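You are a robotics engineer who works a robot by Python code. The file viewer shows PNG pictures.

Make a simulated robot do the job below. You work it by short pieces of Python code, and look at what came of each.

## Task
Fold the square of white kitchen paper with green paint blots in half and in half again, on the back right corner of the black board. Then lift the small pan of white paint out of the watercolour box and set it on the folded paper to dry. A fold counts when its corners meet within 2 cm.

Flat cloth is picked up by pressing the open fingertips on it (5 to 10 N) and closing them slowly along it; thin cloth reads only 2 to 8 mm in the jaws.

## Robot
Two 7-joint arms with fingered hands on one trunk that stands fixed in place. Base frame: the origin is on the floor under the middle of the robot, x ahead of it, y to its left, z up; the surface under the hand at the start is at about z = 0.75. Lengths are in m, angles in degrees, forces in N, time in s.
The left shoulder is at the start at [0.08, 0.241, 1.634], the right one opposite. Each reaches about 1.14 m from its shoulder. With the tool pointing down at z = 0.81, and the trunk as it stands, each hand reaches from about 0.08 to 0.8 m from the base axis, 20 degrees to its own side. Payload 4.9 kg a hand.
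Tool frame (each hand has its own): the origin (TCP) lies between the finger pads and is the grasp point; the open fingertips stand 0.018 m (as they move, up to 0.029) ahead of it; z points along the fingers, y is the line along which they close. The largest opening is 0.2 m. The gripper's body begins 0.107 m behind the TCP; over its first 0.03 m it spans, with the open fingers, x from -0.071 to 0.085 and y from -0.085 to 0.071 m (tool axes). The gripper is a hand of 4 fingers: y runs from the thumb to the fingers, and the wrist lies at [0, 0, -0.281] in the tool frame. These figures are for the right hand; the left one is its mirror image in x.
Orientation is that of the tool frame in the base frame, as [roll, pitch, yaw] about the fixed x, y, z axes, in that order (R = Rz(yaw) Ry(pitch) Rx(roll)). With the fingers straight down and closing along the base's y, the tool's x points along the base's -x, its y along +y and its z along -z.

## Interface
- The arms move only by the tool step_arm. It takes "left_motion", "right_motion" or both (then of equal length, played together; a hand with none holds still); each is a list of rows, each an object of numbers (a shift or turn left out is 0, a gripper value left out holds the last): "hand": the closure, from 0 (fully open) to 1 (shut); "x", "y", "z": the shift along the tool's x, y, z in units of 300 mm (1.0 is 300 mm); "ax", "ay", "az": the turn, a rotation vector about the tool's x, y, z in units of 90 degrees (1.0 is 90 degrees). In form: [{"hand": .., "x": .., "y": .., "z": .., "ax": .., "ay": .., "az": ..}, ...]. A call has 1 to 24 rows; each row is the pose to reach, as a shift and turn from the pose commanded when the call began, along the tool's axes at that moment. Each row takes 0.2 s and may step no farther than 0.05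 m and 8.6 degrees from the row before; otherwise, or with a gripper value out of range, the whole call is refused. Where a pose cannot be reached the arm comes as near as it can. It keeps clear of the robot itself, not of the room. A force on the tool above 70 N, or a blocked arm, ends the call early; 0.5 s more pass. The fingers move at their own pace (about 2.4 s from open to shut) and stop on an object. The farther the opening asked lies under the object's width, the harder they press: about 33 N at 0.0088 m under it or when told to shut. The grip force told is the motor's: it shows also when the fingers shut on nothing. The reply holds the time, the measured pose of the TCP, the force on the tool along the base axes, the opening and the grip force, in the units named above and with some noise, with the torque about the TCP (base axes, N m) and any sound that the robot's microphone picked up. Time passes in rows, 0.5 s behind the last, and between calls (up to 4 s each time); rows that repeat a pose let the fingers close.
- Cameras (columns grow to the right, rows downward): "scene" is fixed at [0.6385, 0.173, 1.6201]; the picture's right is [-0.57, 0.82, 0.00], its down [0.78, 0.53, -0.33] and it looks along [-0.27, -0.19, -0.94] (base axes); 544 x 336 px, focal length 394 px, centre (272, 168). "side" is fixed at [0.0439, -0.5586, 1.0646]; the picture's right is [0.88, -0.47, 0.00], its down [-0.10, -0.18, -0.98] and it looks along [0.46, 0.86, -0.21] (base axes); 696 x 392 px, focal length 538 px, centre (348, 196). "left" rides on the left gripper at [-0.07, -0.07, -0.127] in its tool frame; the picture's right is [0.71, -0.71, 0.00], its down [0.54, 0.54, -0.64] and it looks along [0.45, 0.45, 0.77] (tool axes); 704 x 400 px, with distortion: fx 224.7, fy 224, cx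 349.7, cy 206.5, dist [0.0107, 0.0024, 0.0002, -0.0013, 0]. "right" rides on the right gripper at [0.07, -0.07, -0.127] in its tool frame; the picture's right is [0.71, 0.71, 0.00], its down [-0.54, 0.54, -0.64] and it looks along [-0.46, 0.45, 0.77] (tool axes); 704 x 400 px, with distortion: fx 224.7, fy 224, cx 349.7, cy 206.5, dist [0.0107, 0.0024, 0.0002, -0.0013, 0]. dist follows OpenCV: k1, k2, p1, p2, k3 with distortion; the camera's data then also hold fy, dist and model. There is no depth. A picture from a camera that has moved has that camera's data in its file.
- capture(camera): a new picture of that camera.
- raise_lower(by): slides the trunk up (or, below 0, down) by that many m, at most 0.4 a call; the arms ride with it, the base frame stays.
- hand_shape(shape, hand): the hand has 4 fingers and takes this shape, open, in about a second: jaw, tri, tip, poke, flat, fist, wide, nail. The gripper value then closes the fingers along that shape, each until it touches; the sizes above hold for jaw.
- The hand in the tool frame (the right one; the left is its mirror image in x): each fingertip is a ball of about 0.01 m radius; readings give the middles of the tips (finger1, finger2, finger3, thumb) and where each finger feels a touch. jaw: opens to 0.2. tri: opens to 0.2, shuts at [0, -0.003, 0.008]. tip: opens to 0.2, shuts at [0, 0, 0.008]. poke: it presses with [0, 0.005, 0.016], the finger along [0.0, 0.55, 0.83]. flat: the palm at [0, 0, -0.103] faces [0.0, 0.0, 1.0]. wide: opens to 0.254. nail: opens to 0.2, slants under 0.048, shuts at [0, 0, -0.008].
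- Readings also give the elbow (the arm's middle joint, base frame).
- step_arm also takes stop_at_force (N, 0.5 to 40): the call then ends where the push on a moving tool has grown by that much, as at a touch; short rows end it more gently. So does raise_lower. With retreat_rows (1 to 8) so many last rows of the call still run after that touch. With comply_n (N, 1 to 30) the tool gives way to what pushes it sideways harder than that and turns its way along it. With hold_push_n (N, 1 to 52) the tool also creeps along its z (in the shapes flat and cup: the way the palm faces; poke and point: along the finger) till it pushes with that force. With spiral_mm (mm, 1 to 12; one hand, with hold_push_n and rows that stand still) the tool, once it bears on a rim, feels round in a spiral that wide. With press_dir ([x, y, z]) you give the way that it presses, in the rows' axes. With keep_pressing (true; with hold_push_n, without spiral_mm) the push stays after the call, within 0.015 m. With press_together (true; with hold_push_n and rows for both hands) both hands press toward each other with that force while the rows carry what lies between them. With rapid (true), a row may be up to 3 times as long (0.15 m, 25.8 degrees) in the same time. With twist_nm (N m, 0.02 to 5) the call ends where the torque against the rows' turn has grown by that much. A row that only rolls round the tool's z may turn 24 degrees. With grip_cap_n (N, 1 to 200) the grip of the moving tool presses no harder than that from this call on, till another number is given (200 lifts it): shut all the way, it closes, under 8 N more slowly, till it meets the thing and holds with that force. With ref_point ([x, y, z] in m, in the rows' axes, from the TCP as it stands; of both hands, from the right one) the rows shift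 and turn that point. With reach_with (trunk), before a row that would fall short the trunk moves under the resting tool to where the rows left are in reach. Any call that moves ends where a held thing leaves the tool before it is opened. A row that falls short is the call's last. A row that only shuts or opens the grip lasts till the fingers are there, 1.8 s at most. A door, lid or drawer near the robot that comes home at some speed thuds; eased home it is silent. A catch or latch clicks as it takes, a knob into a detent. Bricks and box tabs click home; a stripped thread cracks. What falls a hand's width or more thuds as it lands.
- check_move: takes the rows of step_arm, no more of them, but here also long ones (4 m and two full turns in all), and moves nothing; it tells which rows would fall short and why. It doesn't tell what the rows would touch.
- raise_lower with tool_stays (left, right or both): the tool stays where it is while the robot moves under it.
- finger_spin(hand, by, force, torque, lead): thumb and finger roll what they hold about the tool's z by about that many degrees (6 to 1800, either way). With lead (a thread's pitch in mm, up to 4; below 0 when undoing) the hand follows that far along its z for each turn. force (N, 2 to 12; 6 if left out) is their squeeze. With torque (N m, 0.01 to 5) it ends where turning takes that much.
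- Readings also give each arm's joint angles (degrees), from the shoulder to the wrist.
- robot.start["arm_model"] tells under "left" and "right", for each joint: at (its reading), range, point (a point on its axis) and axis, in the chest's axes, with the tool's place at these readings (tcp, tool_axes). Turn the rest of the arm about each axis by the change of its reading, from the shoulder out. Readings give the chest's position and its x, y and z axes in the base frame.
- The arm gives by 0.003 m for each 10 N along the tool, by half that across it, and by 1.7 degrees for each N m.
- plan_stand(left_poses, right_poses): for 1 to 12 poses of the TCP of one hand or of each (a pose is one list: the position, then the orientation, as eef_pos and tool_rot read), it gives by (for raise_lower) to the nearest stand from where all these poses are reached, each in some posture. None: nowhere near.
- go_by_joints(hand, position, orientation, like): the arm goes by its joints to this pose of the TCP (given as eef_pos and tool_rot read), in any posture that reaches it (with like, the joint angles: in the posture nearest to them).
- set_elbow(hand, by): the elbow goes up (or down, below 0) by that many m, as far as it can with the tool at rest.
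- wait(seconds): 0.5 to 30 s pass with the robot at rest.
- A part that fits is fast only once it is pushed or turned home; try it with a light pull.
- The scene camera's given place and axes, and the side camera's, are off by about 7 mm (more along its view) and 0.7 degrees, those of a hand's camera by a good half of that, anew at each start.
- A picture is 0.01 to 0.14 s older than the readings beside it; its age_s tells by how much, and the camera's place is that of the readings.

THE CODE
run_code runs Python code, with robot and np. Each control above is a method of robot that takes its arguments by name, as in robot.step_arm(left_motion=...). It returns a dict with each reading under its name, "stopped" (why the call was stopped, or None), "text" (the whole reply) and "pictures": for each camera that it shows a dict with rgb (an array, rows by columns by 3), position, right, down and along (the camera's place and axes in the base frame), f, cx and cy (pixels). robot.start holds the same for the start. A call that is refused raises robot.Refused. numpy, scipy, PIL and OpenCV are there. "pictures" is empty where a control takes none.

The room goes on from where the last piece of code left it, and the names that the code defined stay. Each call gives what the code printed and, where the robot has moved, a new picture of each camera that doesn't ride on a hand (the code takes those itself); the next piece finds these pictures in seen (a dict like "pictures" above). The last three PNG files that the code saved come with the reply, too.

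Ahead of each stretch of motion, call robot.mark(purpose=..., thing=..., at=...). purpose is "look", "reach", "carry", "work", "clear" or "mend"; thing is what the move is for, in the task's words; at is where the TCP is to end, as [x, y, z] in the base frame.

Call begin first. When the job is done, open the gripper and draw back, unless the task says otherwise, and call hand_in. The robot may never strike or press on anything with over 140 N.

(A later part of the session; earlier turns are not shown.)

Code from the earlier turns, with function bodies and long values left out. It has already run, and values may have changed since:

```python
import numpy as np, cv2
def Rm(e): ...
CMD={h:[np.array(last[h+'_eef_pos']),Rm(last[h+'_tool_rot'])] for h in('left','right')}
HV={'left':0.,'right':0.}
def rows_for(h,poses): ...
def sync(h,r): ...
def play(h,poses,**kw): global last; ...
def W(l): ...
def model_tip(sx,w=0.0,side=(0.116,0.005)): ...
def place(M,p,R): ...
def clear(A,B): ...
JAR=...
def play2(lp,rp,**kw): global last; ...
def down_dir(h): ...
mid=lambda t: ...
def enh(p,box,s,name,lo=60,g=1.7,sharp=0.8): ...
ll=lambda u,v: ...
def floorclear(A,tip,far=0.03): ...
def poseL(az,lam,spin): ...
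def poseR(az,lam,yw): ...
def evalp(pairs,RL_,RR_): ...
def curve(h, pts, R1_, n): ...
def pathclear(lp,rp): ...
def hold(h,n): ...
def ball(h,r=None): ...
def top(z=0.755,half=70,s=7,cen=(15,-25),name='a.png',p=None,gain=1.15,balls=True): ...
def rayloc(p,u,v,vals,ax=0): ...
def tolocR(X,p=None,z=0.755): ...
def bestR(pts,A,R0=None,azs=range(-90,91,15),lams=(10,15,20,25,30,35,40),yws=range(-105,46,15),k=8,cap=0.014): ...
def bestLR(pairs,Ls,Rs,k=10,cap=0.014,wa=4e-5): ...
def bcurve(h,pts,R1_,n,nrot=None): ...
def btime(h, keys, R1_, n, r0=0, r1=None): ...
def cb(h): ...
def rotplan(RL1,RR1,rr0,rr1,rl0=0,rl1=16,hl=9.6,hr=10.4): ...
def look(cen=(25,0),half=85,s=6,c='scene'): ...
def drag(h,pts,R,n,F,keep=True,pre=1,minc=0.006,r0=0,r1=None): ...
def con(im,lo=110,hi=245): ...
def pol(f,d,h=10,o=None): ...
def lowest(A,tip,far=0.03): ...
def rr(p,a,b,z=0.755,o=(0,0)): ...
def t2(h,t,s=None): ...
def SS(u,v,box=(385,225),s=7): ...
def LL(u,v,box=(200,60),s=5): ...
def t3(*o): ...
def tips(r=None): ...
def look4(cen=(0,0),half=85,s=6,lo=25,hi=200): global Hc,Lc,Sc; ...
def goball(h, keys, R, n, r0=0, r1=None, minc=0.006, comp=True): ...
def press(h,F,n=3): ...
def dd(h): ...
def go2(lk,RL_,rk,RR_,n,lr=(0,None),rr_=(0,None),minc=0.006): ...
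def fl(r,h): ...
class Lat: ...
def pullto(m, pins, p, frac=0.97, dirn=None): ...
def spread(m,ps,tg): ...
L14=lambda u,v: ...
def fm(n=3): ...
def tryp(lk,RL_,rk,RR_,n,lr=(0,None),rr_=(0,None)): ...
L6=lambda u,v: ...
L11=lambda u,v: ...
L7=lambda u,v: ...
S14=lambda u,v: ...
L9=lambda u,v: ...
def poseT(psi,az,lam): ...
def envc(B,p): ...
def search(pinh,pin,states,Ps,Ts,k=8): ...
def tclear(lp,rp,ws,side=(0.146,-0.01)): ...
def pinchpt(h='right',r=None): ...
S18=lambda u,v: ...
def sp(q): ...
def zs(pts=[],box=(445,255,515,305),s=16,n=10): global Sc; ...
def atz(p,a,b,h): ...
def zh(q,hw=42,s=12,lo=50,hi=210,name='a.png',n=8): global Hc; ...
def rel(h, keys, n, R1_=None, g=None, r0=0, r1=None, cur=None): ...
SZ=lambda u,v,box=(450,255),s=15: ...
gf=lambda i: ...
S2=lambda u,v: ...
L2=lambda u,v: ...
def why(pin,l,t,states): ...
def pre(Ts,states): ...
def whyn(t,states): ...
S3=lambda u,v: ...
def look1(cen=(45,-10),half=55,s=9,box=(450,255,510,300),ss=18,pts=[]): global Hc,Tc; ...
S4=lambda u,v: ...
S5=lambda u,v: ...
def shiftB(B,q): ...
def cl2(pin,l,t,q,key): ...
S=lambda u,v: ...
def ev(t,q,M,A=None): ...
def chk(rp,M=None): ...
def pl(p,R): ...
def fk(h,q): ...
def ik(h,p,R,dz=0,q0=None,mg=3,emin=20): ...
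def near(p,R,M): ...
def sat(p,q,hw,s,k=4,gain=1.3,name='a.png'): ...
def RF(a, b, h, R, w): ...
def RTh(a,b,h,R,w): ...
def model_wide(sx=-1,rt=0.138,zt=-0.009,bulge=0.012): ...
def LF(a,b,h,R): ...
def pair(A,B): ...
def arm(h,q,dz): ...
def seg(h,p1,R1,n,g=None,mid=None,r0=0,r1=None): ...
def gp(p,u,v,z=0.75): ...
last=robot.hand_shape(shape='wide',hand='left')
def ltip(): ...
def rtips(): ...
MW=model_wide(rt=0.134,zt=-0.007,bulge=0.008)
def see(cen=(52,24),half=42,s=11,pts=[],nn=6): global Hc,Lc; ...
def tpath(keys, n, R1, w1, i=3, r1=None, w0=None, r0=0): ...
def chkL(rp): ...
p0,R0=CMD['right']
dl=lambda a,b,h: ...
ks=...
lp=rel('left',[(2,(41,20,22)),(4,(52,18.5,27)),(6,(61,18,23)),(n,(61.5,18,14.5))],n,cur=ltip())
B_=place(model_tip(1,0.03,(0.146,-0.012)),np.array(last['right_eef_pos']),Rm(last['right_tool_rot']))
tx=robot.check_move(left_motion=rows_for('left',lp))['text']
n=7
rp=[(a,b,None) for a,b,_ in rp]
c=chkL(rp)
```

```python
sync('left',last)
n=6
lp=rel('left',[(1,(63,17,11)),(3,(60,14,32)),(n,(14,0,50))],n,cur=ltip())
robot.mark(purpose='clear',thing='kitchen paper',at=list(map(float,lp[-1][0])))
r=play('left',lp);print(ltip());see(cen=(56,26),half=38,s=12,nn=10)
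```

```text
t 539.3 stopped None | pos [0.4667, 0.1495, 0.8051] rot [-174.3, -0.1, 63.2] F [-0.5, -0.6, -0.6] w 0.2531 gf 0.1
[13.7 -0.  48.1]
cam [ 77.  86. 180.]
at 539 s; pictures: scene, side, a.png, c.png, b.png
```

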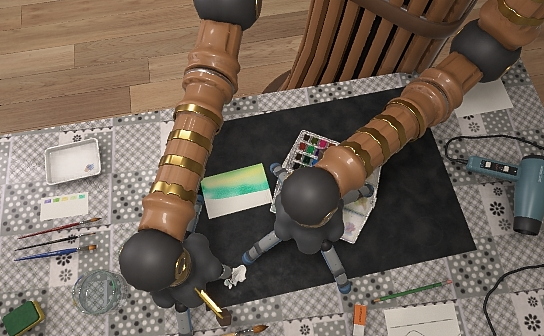

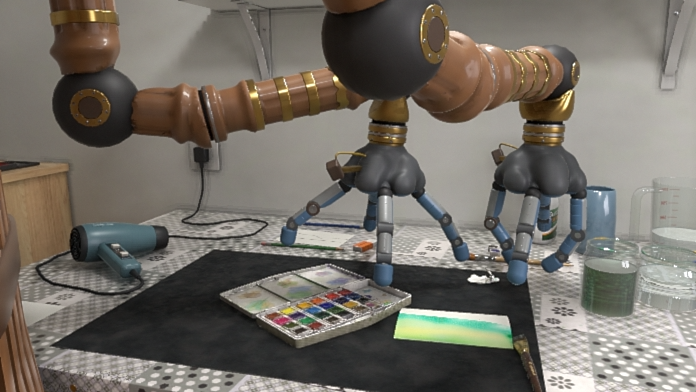

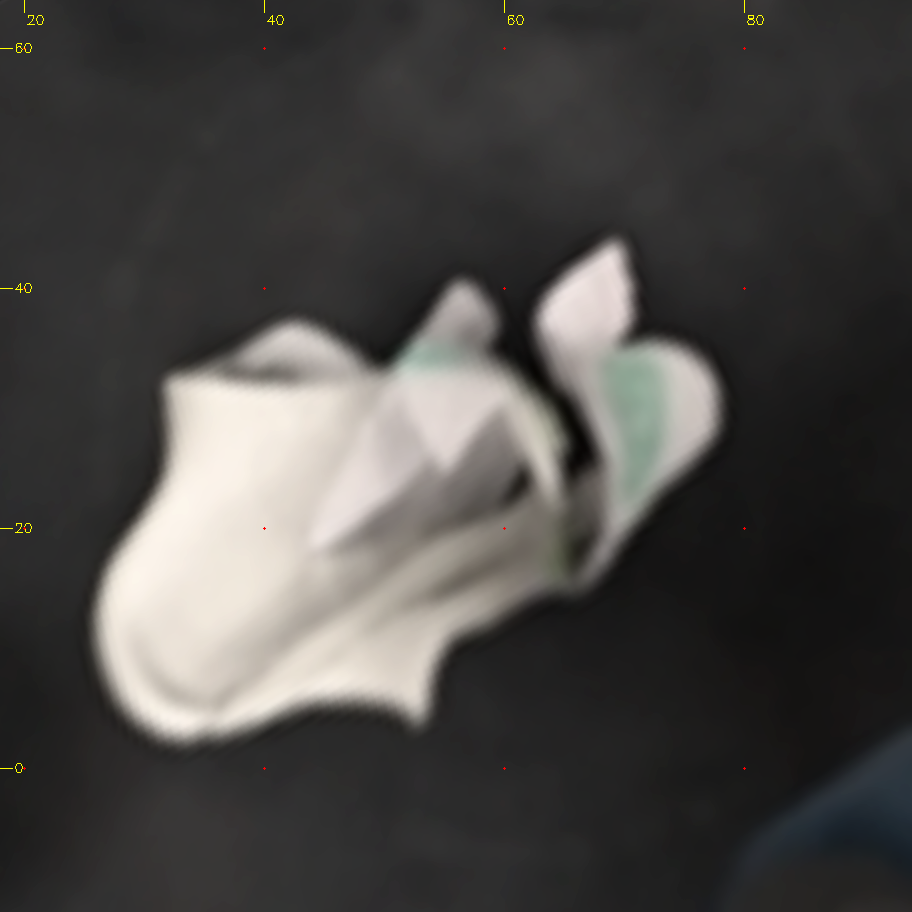

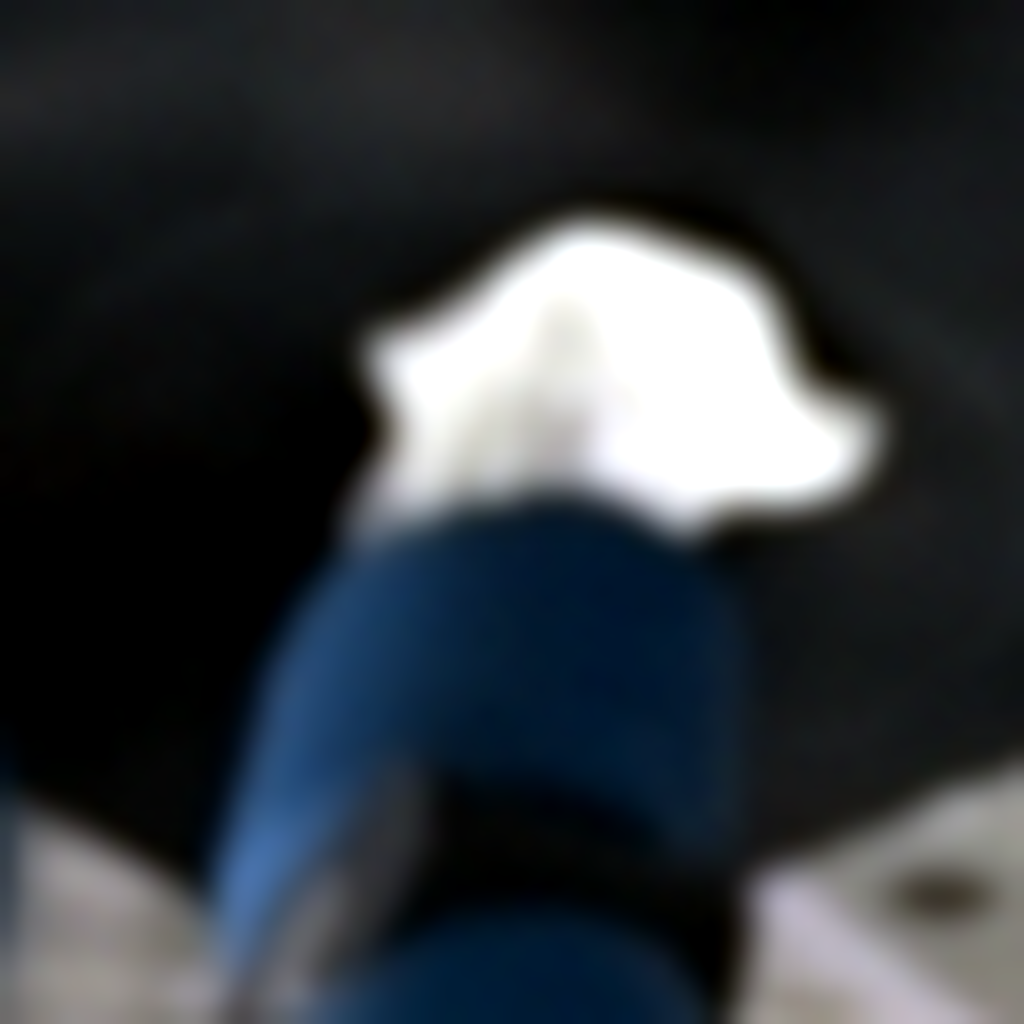

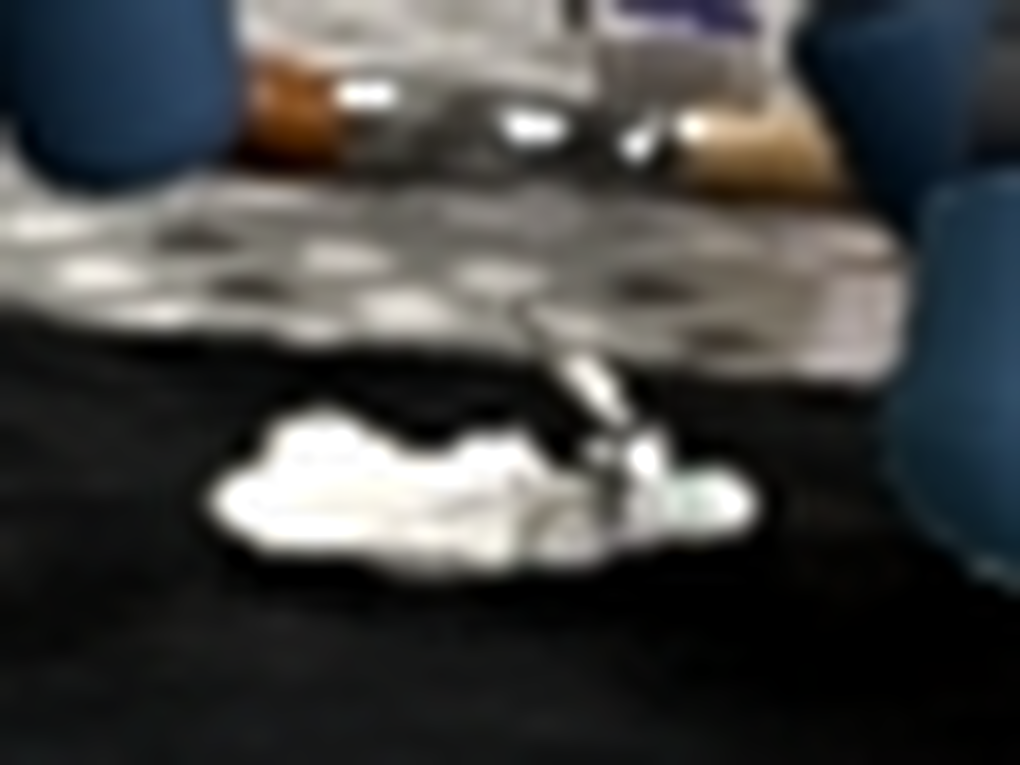

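```python
RS=poseT(-10,-10,-2);WS=0.05
n=11
lp=rel('left',[(4,(36,6,36)),(7,(47,9,22)),(9,(48,9.5,13.5)),(n,(48,9.5,13.5))],n,cur=ltip())
rp=tpath([(3,(80,32,52)),(6,(46,38,44)),(9,(38,30,24)),(n,(37.5,29,13))],n,RS,WS,i=3,r1=6)
print([pair(place(MW,a[0],a[1]),place(model_tip(1,0.2*(1-b[2]),(0.146,-0.012)),b[0],b[1]))[0] for a,b in zip(lp,rp)],[round(clear(place(model_tip(1,0.2*(1-b[2]),(0.146,-0.012)),b[0],b[1]),JAR)*1000) for b in rp])
print(pair(place(MW,*lp[-1][:2]),place(model_tip(1,WS,(0.146,-0.012)),*rp[-1][:2])),pair(place(MW,*lp[-1][:2]),place(model_tip(1,WS,(0.146,-0.012)),rp[-1][0]+dl(-11,18,0),RS)))
tx=robot.check_move(left_motion=rows_for('left',lp),right_motion=rows_for('right',rp))['text'];print(tx[:500])
```

```text
[41, 34, 29, 22, 15, 9, 4, 1, -1, -2, -2] [27, 37, 45, 54, 63, 66, 65, 64, 63, 63, 63]
(-2, (44, 8, 14), (38, 29, 14)) (14, (-64, -16, 301), (50, 43, 309))
every row is in reach
left fingertips at the last pose, as now bent (base frame): [[0.437, 0.013, 0.778], [0.621, 0.073, 0.764], [0.561, 0.258, 0.778], [0.377, 0.197, 0.795]]
right fingertips at the last pose, as now bent (base frame): [[0.76, 0.165, 0.787], [0.666, 0.051, 0.767], [0.539, -0.026, 0.788], [0.634, 0.088, 0.765]]
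at 539 s; pictures: scene, side
```

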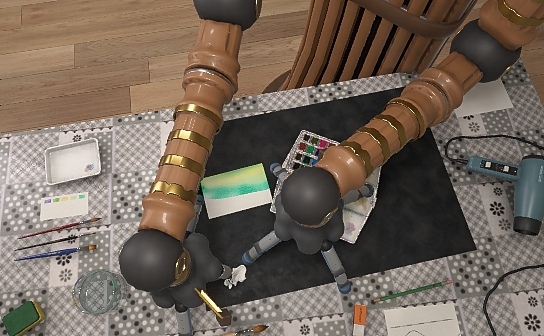

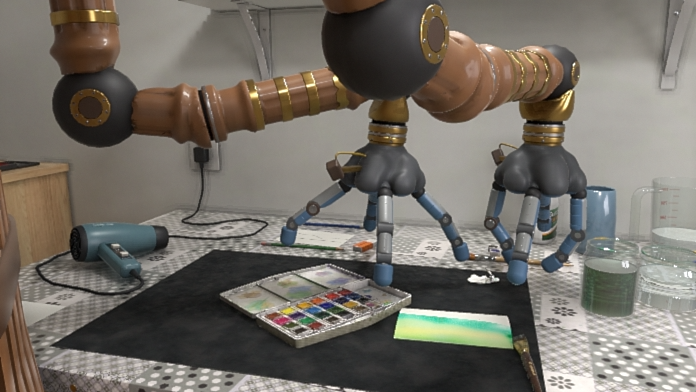

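```python
n=8
lp=rel('left',[(4,(38,6,34)),(6,(48.5,8.5,22)),(n,(49.5,9,13.5))],n,cur=ltip())
rp=tpath([(3,(82,32,52)),(n,(46,46,36))],n,RS,WS,i=3,r1=6)
robot.mark(purpose='reach',thing='kitchen paper',at=list(map(float,lp[-1][0])))
r=play2(lp,rp)
r=play('left',hold('left',5),hold_push_n=6,press_dir=down_dir('left'),keep_pressing=True)
print(ltip(),rtips());see(cen=(50,26),half=38,s=12,nn=5)
```

```text
t 541.3 stopped None | pos [0.4989, 0.1343, 0.7698] rot [-174.1, -0.1, 63.2] F [0.2, -1.3, -0.1] w 0.2531 gf 0.0
t 541.3 stopped None | pos [0.6654, 0.0774, 0.7975] rot [178.0, 0.1, 40.6] F [-1.0, 0.5, 0.1] w 0.0506 gf 0.0
t 542.4 stopped None | pos [0.498, 0.1344, 0.7651] rot [-174.8, -0.1, 63.3] F [-0.6, -0.2, 3.4] w 0.2532 gf 0.1
[47.5  8.4  9.3] (array([44. , 46.3, 35.9]), array([113.7,  34. ,  38.7]))
cam [ 19. 121. 170.]
at 542 s; pictures: scene, side, a.png, c.png, b.png
```

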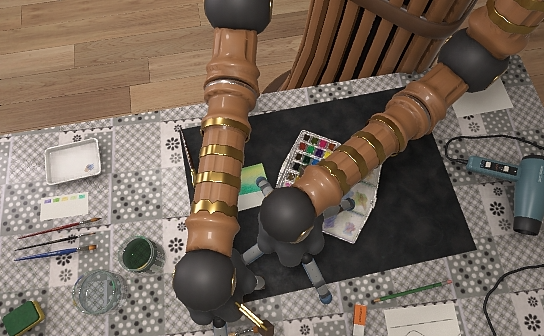

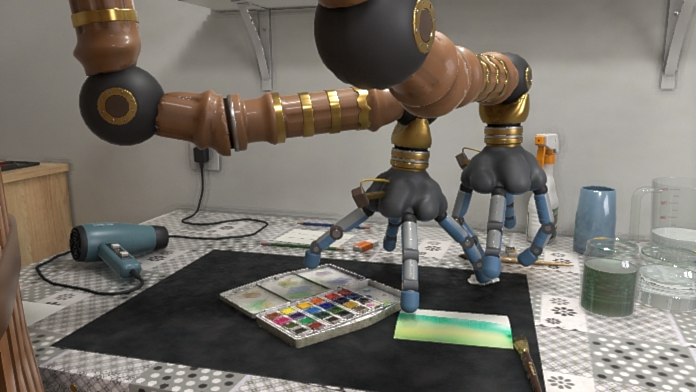

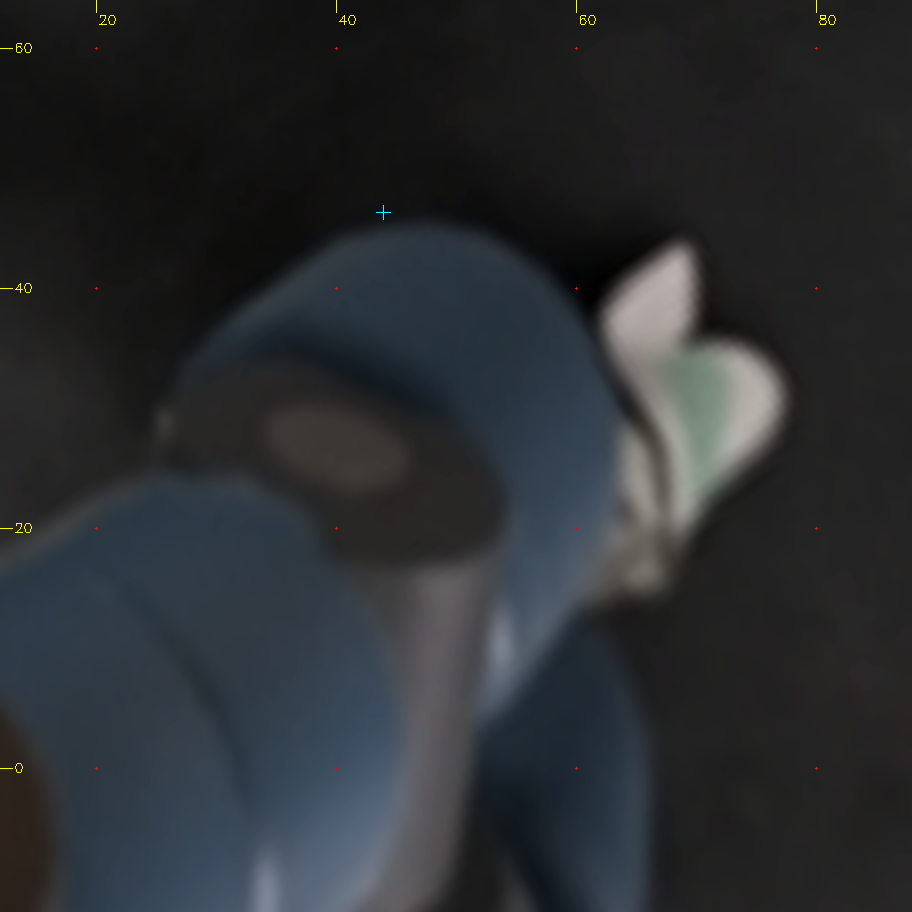

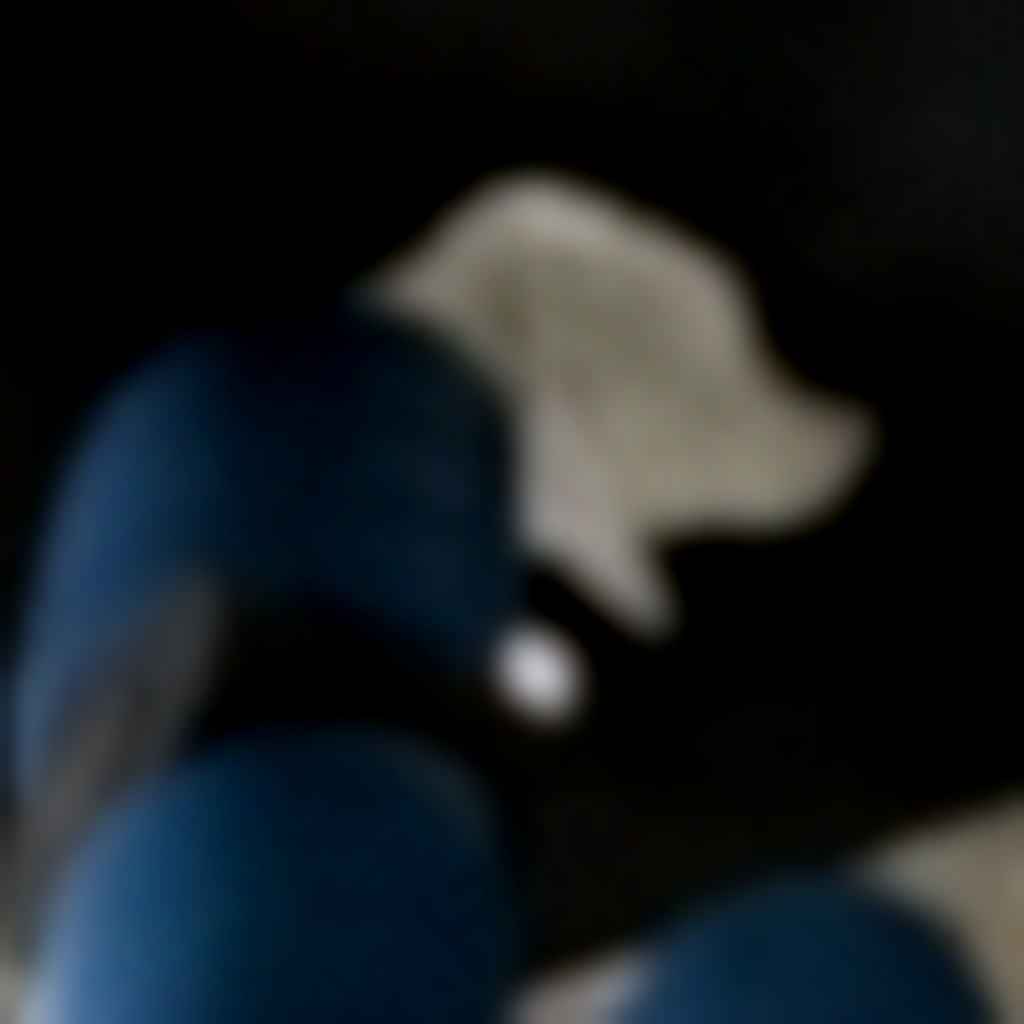

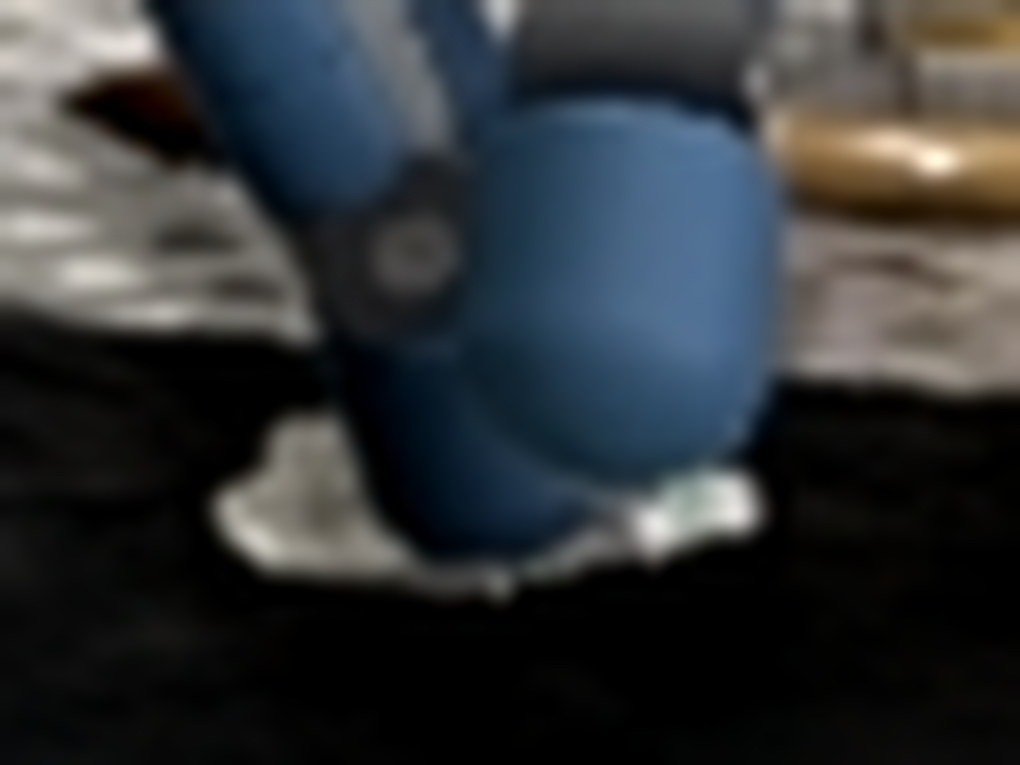

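```python
n=5
rp=tpath([(3,(39,33,23)),(n,(37.5,30.5,13))],n,RS,WS,i=3)
rp=[(a,b,None) for a,b,_ in rp];print(chkL(rp))
robot.mark(purpose='work',thing='kitchen paper',at=list(map(float,rp[-1][0]+dl(-10,18,0))))
r=play('right',rp);print(rtips(),ltip())
p0,R0=CMD['right']
ks=[(0,0,-1.5),(0,0,-2.5),(0,0,-3),(0,0,-3)]+[(-10*t,18*t,-3) for t in np.linspace(0.1,1,10)]
rp=[(p0+dl(*k),R0,None) for k in ks]
r=play('right',rp,hold_push_n=7,press_dir=down_dir('right'));print(rtips(),ltip(),last['left_ft_force'])
see(cen=(48,28),half=38,s=12,nn=4)
```

```text
[(11, 70), (6, 66), (3, 63), (1, 60), (-1, 59)]
t 543.9 stopped None | pos [0.6574, 0.0601, 0.7753] rot [178.0, 0.1, 40.6] F [0.5, 0.0, 0.0] w 0.0506 gf 0.1
(array([48.6, 28. , 13.6]), array([118.4,  15.7,  16.4])) [47.8  8.6  9.7]
t 547.1 stopped None | pos [0.6622, 0.081, 0.7727] rot [178.2, 0.3, 40.8] F [-0.9, -3.6, 6.8] w 0.0504 gf 0.0
(array([39. , 47.1, 11.1]), array([108.8,  35. ,  13.7])) [47.9  9.9  9.7] [0.4, 1.4, 5.2]
cam [ 13. 122. 144.]
at 547 s; pictures: scene, side, a.png, c.png, b.png
```

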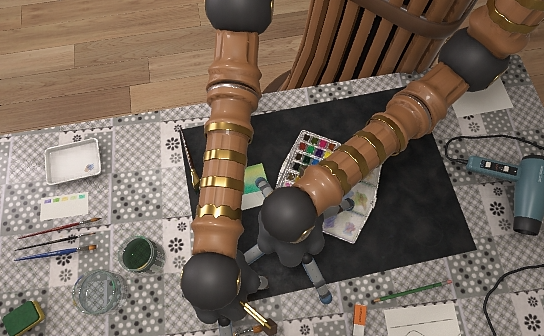

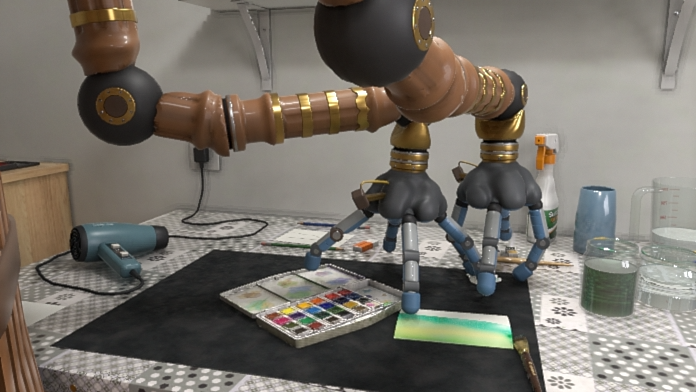

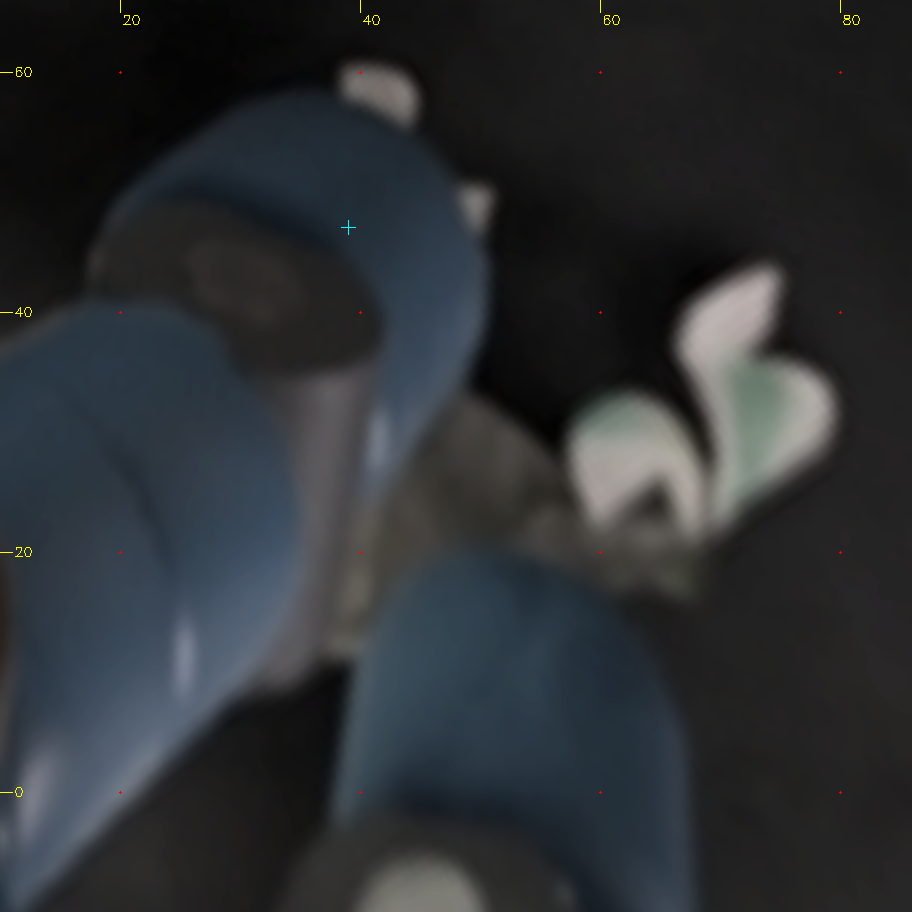

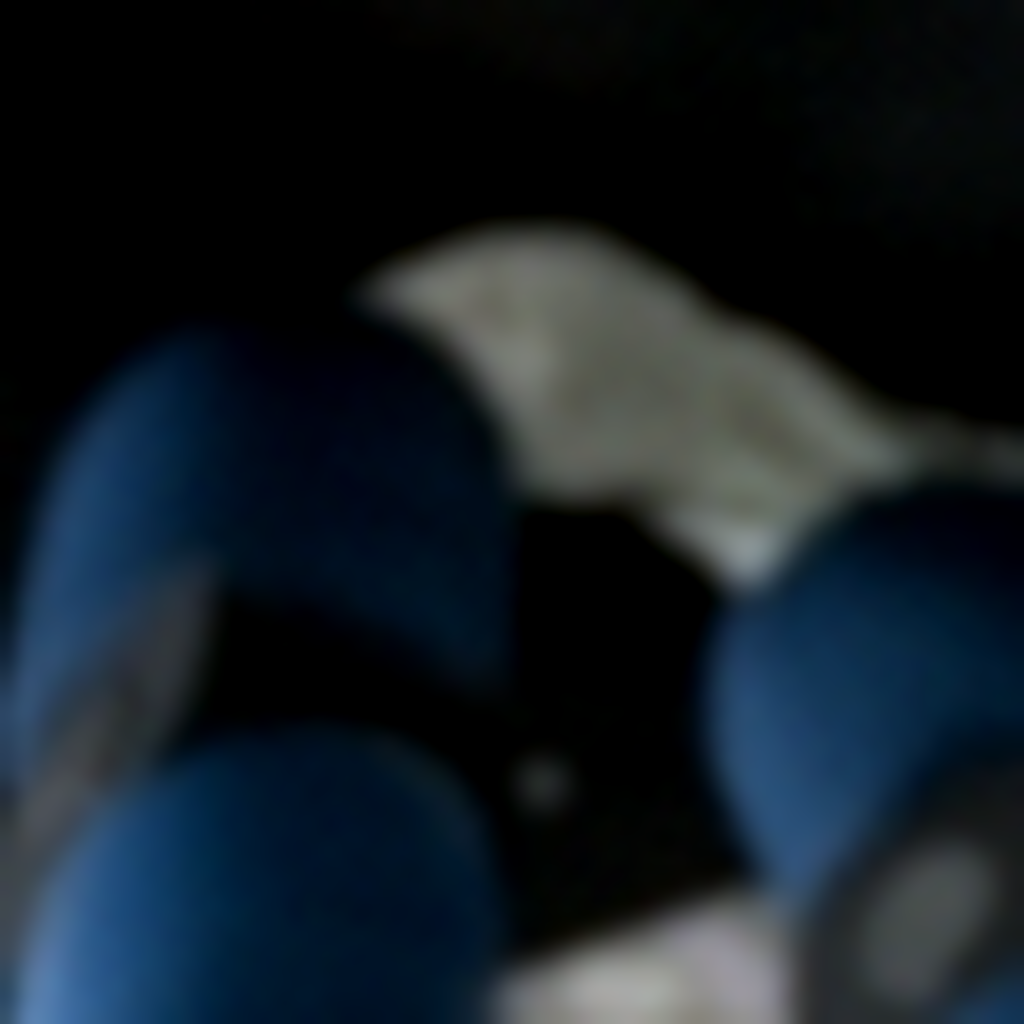

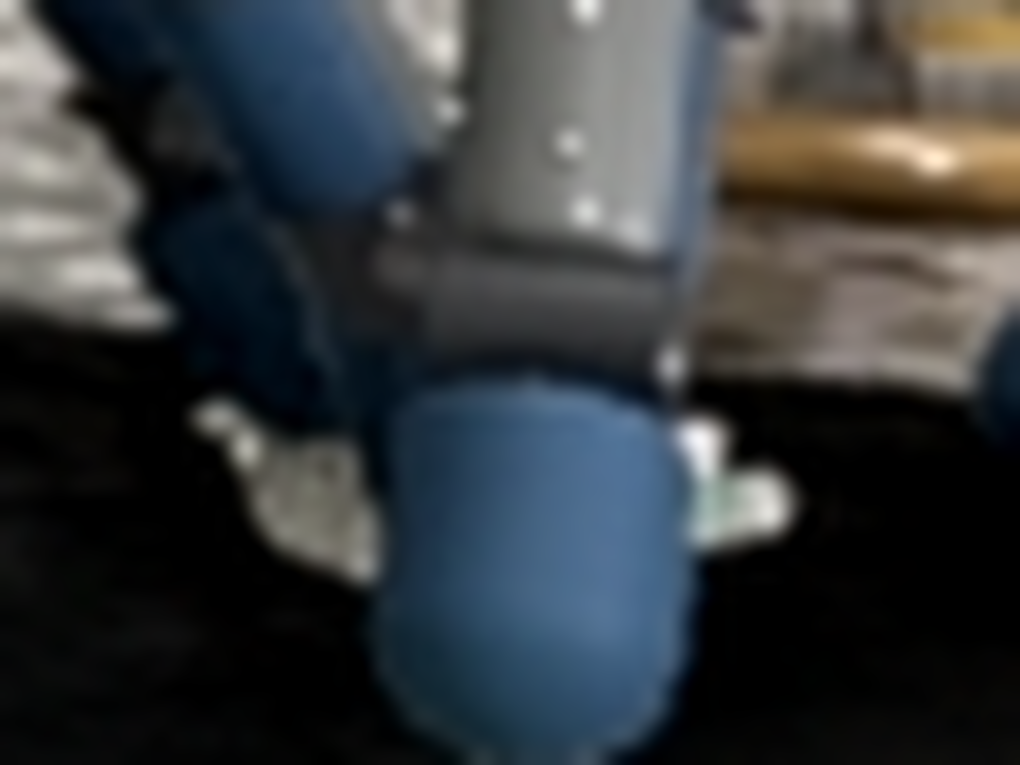

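```python
HV['right']=1-WS/0.2
_play2=play2
def play2(lp,rp,**kw):
    r=_play2(lp,rp,**kw)
    for h,ps_ in(('left',lp),('right',rp)):
        for q in ps_:
            if q[2] is not None: HV[h]=q[2]
    return r
p0,R0=CMD['right']
ks=[(24*t,1.5*t+3*4*t*(1-t)*0.6,-1.5) for t in np.linspace(0.08,1,12)]
rp=[(p0+dl(*k),R0,None) for k in ks];print(chkL(rp)[::3])
robot.mark(purpose='work',thing='kitchen paper',at=list(map(float,rp[-1][0])))
r=play('right',rp,hold_push_n=7,press_dir=down_dir('right'));print(rtips(),ltip(),last['left_ft_force'])
see(cen=(55,32),half=38,s=12,nn=4)
```

```text
[(14, 74), (16, 72), (18, 69), (19, 66)]
t 550.3 stopped None | pos [0.6799, 0.0685, 0.7714] rot [178.6, 0.2, 40.9] F [-3.7, 1.0, 6.7] w 0.051 gf 0.1
(array([60.6, 48.6, 10. ]), array([130.4,  36.6,  12.2])) [49.5 10.4 10.4] [1.5, -1.2, 5.6]
cam [ 36. 123. 144.]
at 550 s; pictures: scene, side, a.png, c.png, b.png
```

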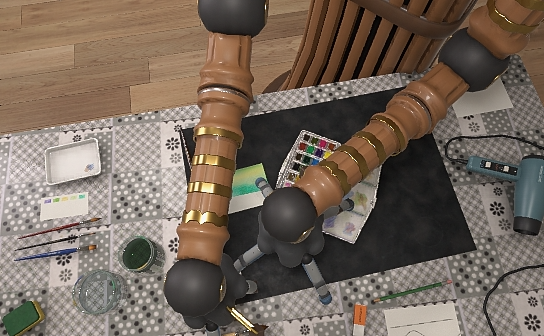

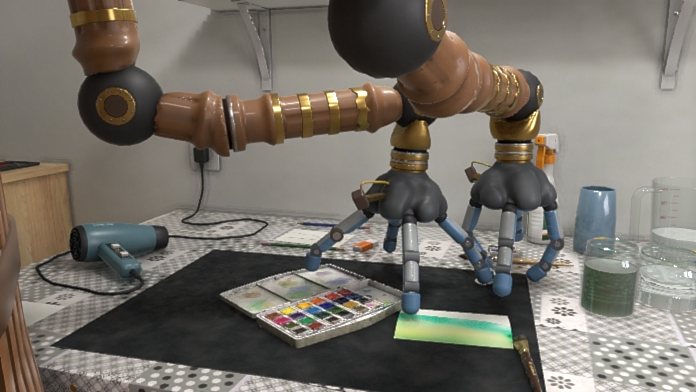

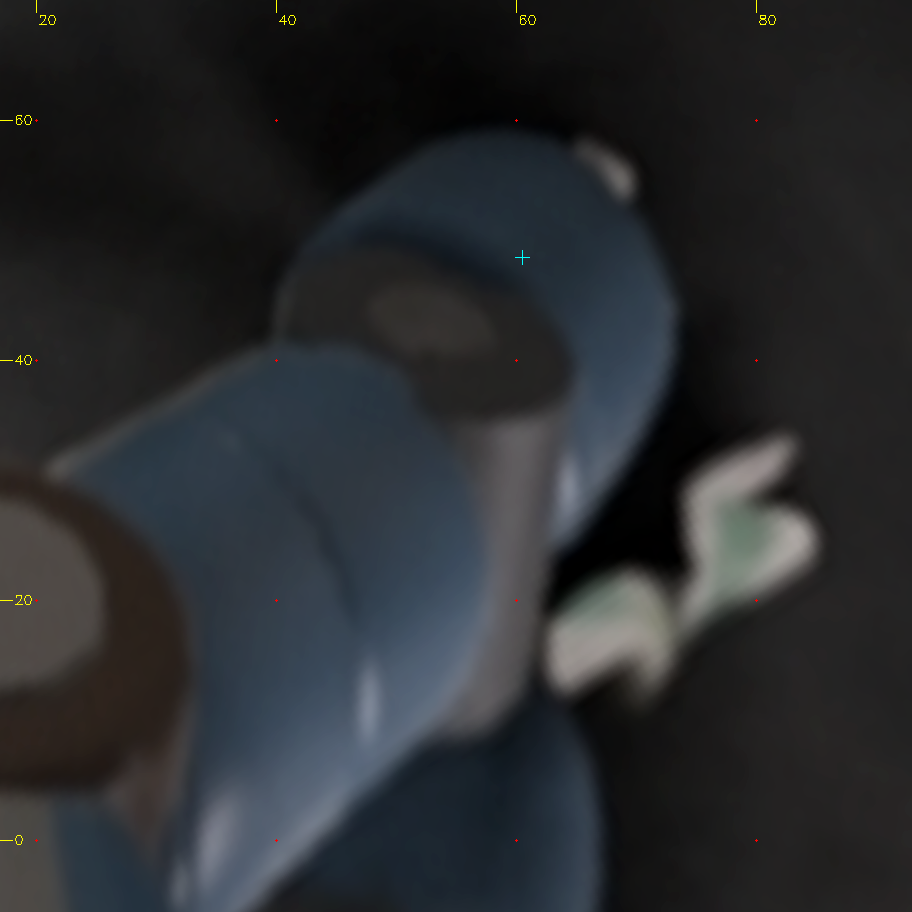

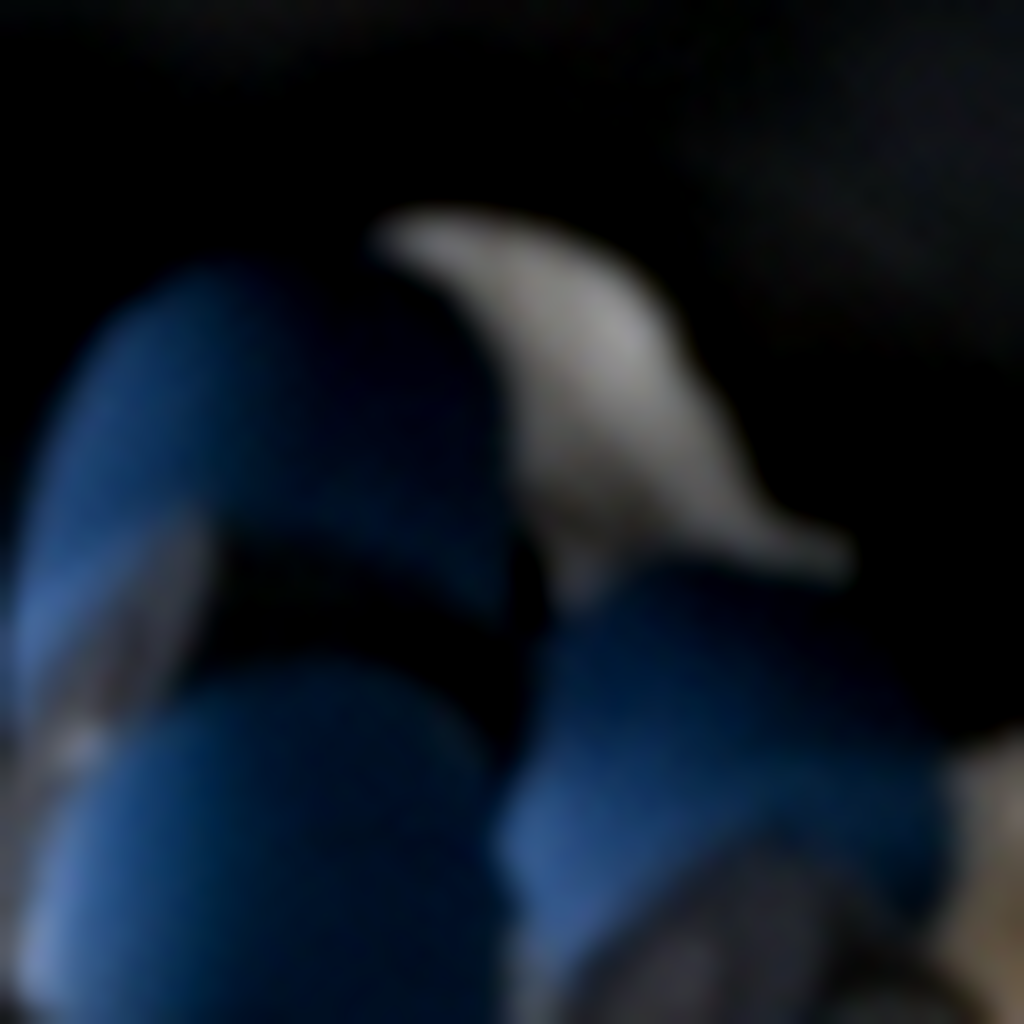

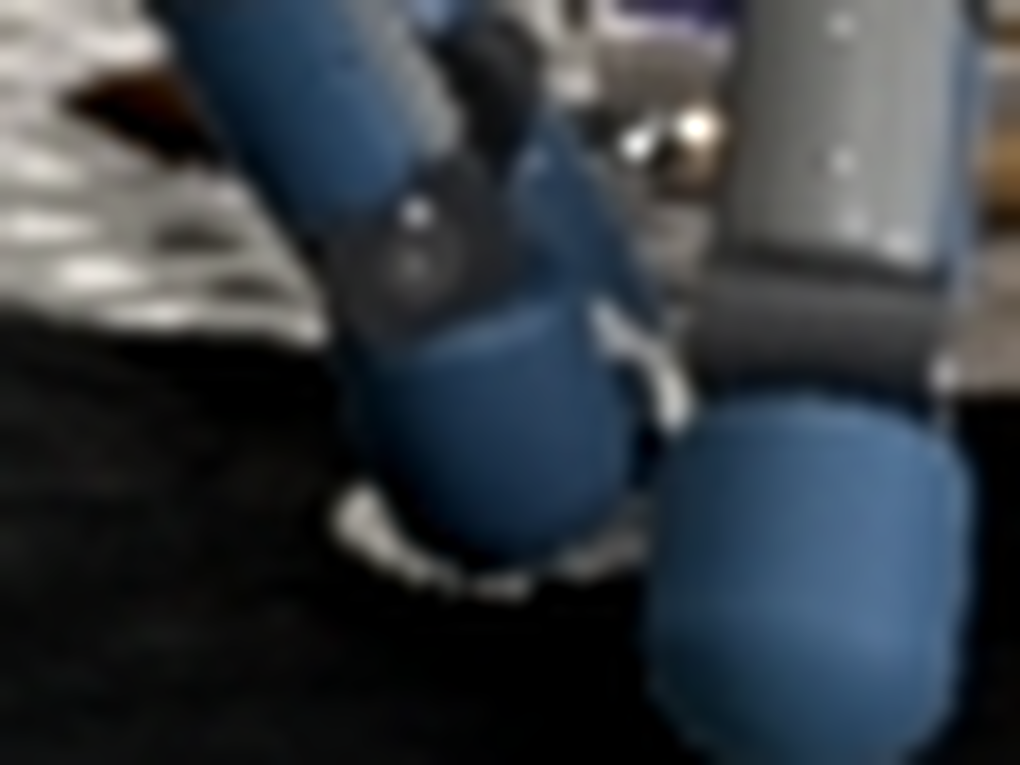

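```python
sync('right',last)
n=7
rp=tpath([(2,(61,49,28)),(4,(72,40,46)),(n,(92,8,50))],n,poseT(-12,-12,2),0.02,r0=1)
c=chkL(rp);print(c)
robot.mark(purpose='clear',thing='kitchen paper',at=list(map(float,rp[-1][0])))
if min(x[1] for x in c)>10:
    r=play('right',rp);print(rtips(),ltip());see(cen=(58,30),half=38,s=12,nn=8)
```

```text
[(19, 63), (20, 65), (21, 63), (22, 57), (21, 50), (22, 40), (25, 28)]
t 552.3 stopped None | pos [0.6692, 0.0272, 0.8073] rot [-178.9, -0.4, 38.4] F [1.2, -0.2, -0.7] w 0.0243 gf 5.8
(array([93.7,  7.2, 48.4]), array([131.3,  -0. ,  48.9])) [49.5  8.3 10.1]
cam [ 64.  84. 183.]
at 553 s; pictures: scene, side, a.png, c.png, b.png
```

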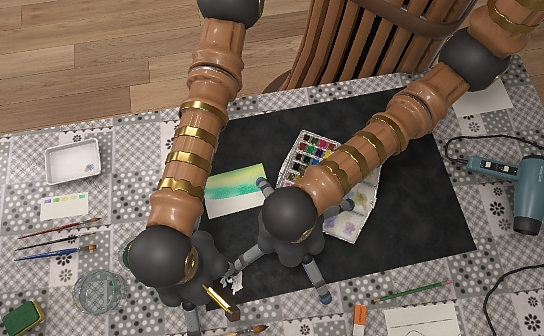

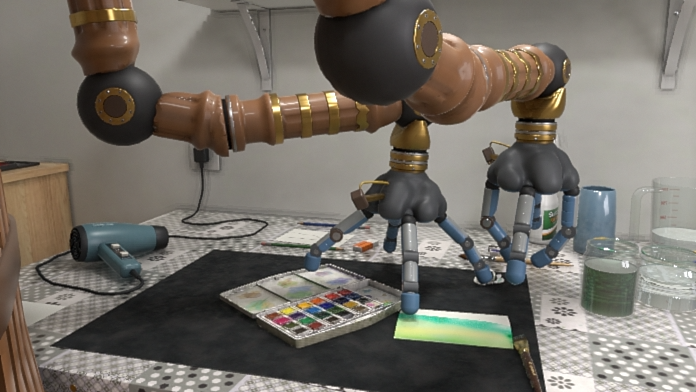

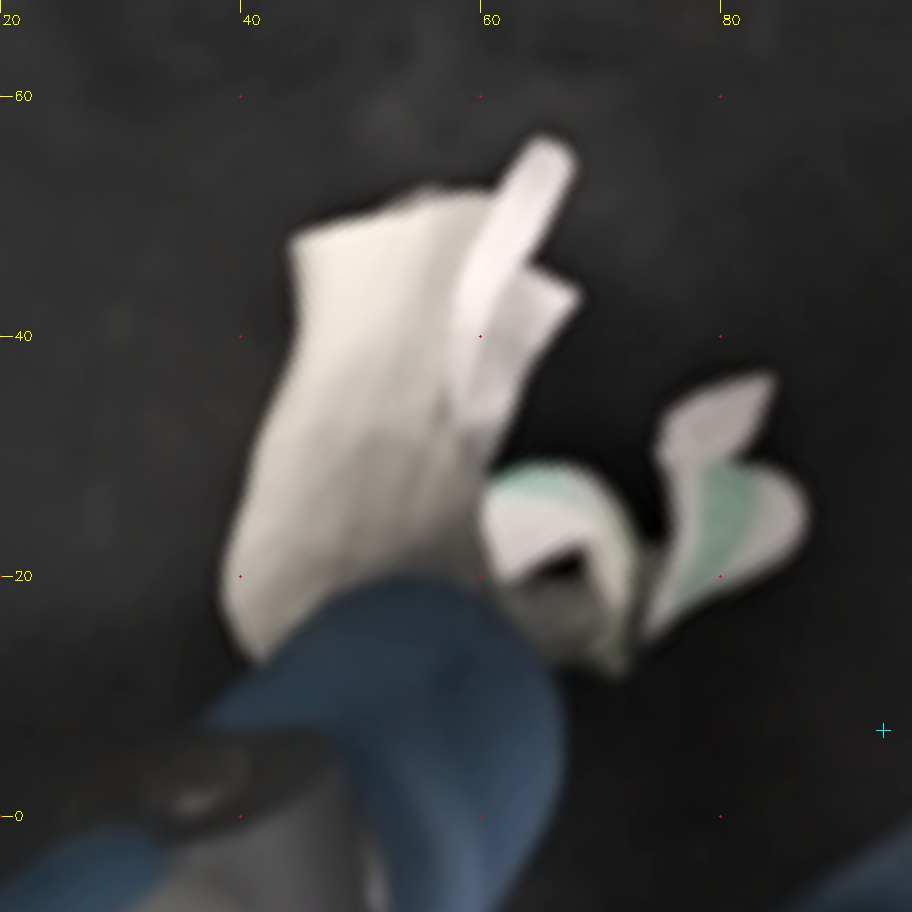

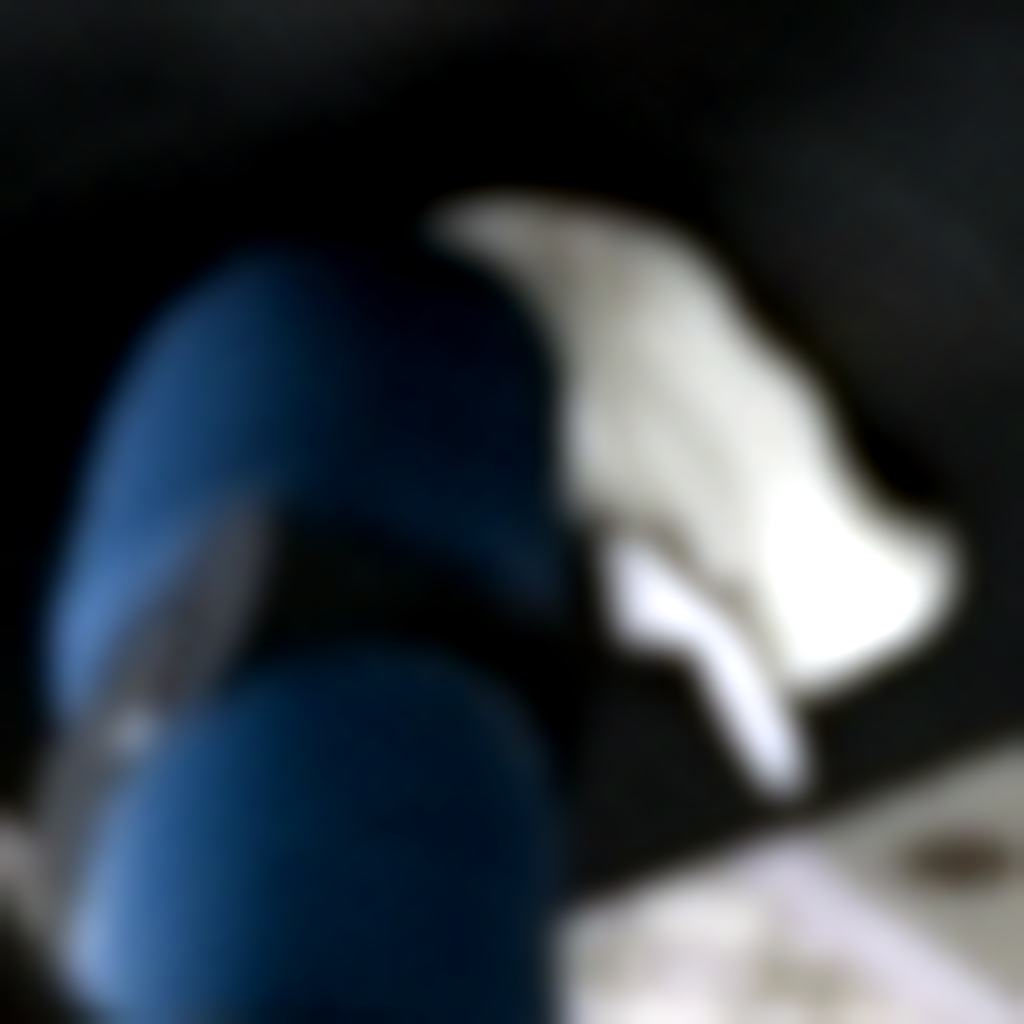

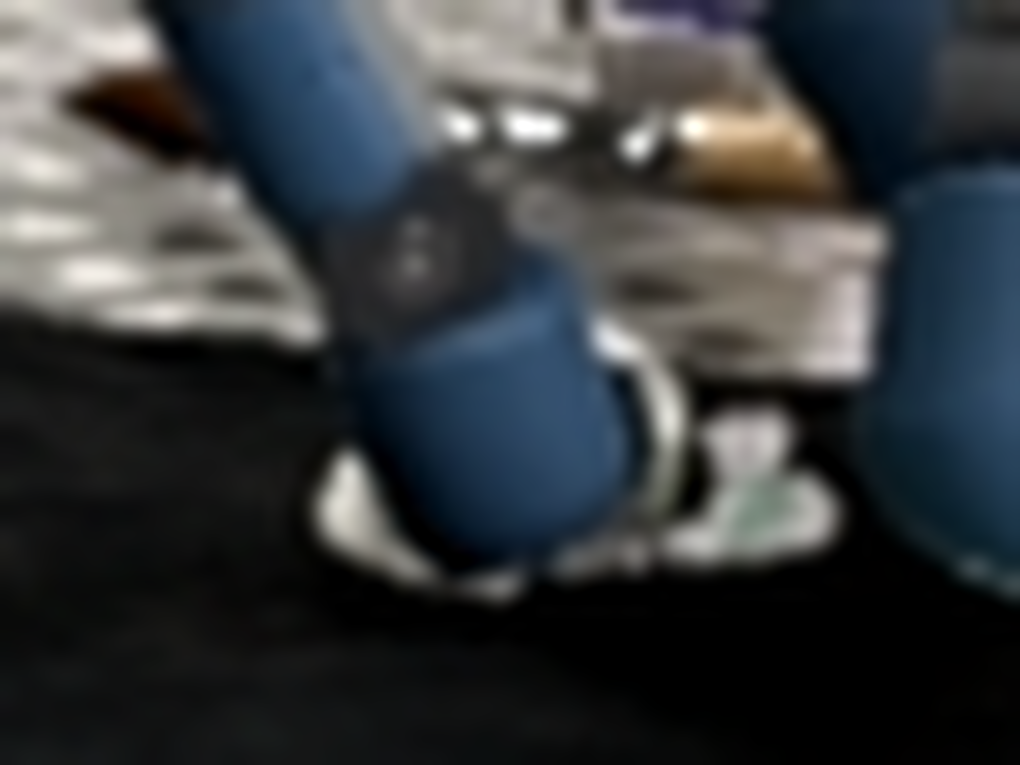

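```python
sync('left',last)
n=6
lp=rel('left',[(2,(49,7,21)),(4,(60,6,26)),(n,(69,8,25))],n,cur=ltip())
B_=place(model_tip(1,0.02,(0.146,-0.012)),np.array(last['right_eef_pos']),Rm(last['right_tool_rot']))
c=[pair(place(MW,a[0],a[1]),B_) for a in lp];print([x[0] for x in c],c[-1])
tx=robot.check_move(left_motion=rows_for('left',lp))['text'];print(tx[:200])
if tx.startswith('every') and min(x[0] for x in c)>=2:
    robot.mark(purpose='work',thing='kitchen paper',at=list(map(float,lp[-1][0]+dl(1,5,-14))))
    r=play('left',lp);print(ltip());see(cen=(60,30),half=38,s=12,nn=6)
```

```text
[23, 21, 16, 9, 5, 2] (2, (57, 5, 53), (78, 11, 67))
every row is in reach
left fingertips at the last pose, as now bent (base frame): [[0.452, 0.0, 0.784], [0.638, 0.059, 0.77], [0.577, 0.244, 0.784], [0.393, 0.183, 0.801]]
t 554.2 stopped None | pos [0.5145, 0.1216, 0.7737] rot [-173.8, 0.0, 63.1] F [-0.2, 0.3, -0.3] w 0.2532 gf 0.0
[68.1  8.9 16. ]
cam [ 64.  85. 183.]
at 554 s; pictures: scene, side, a.png, c.png, b.png
```

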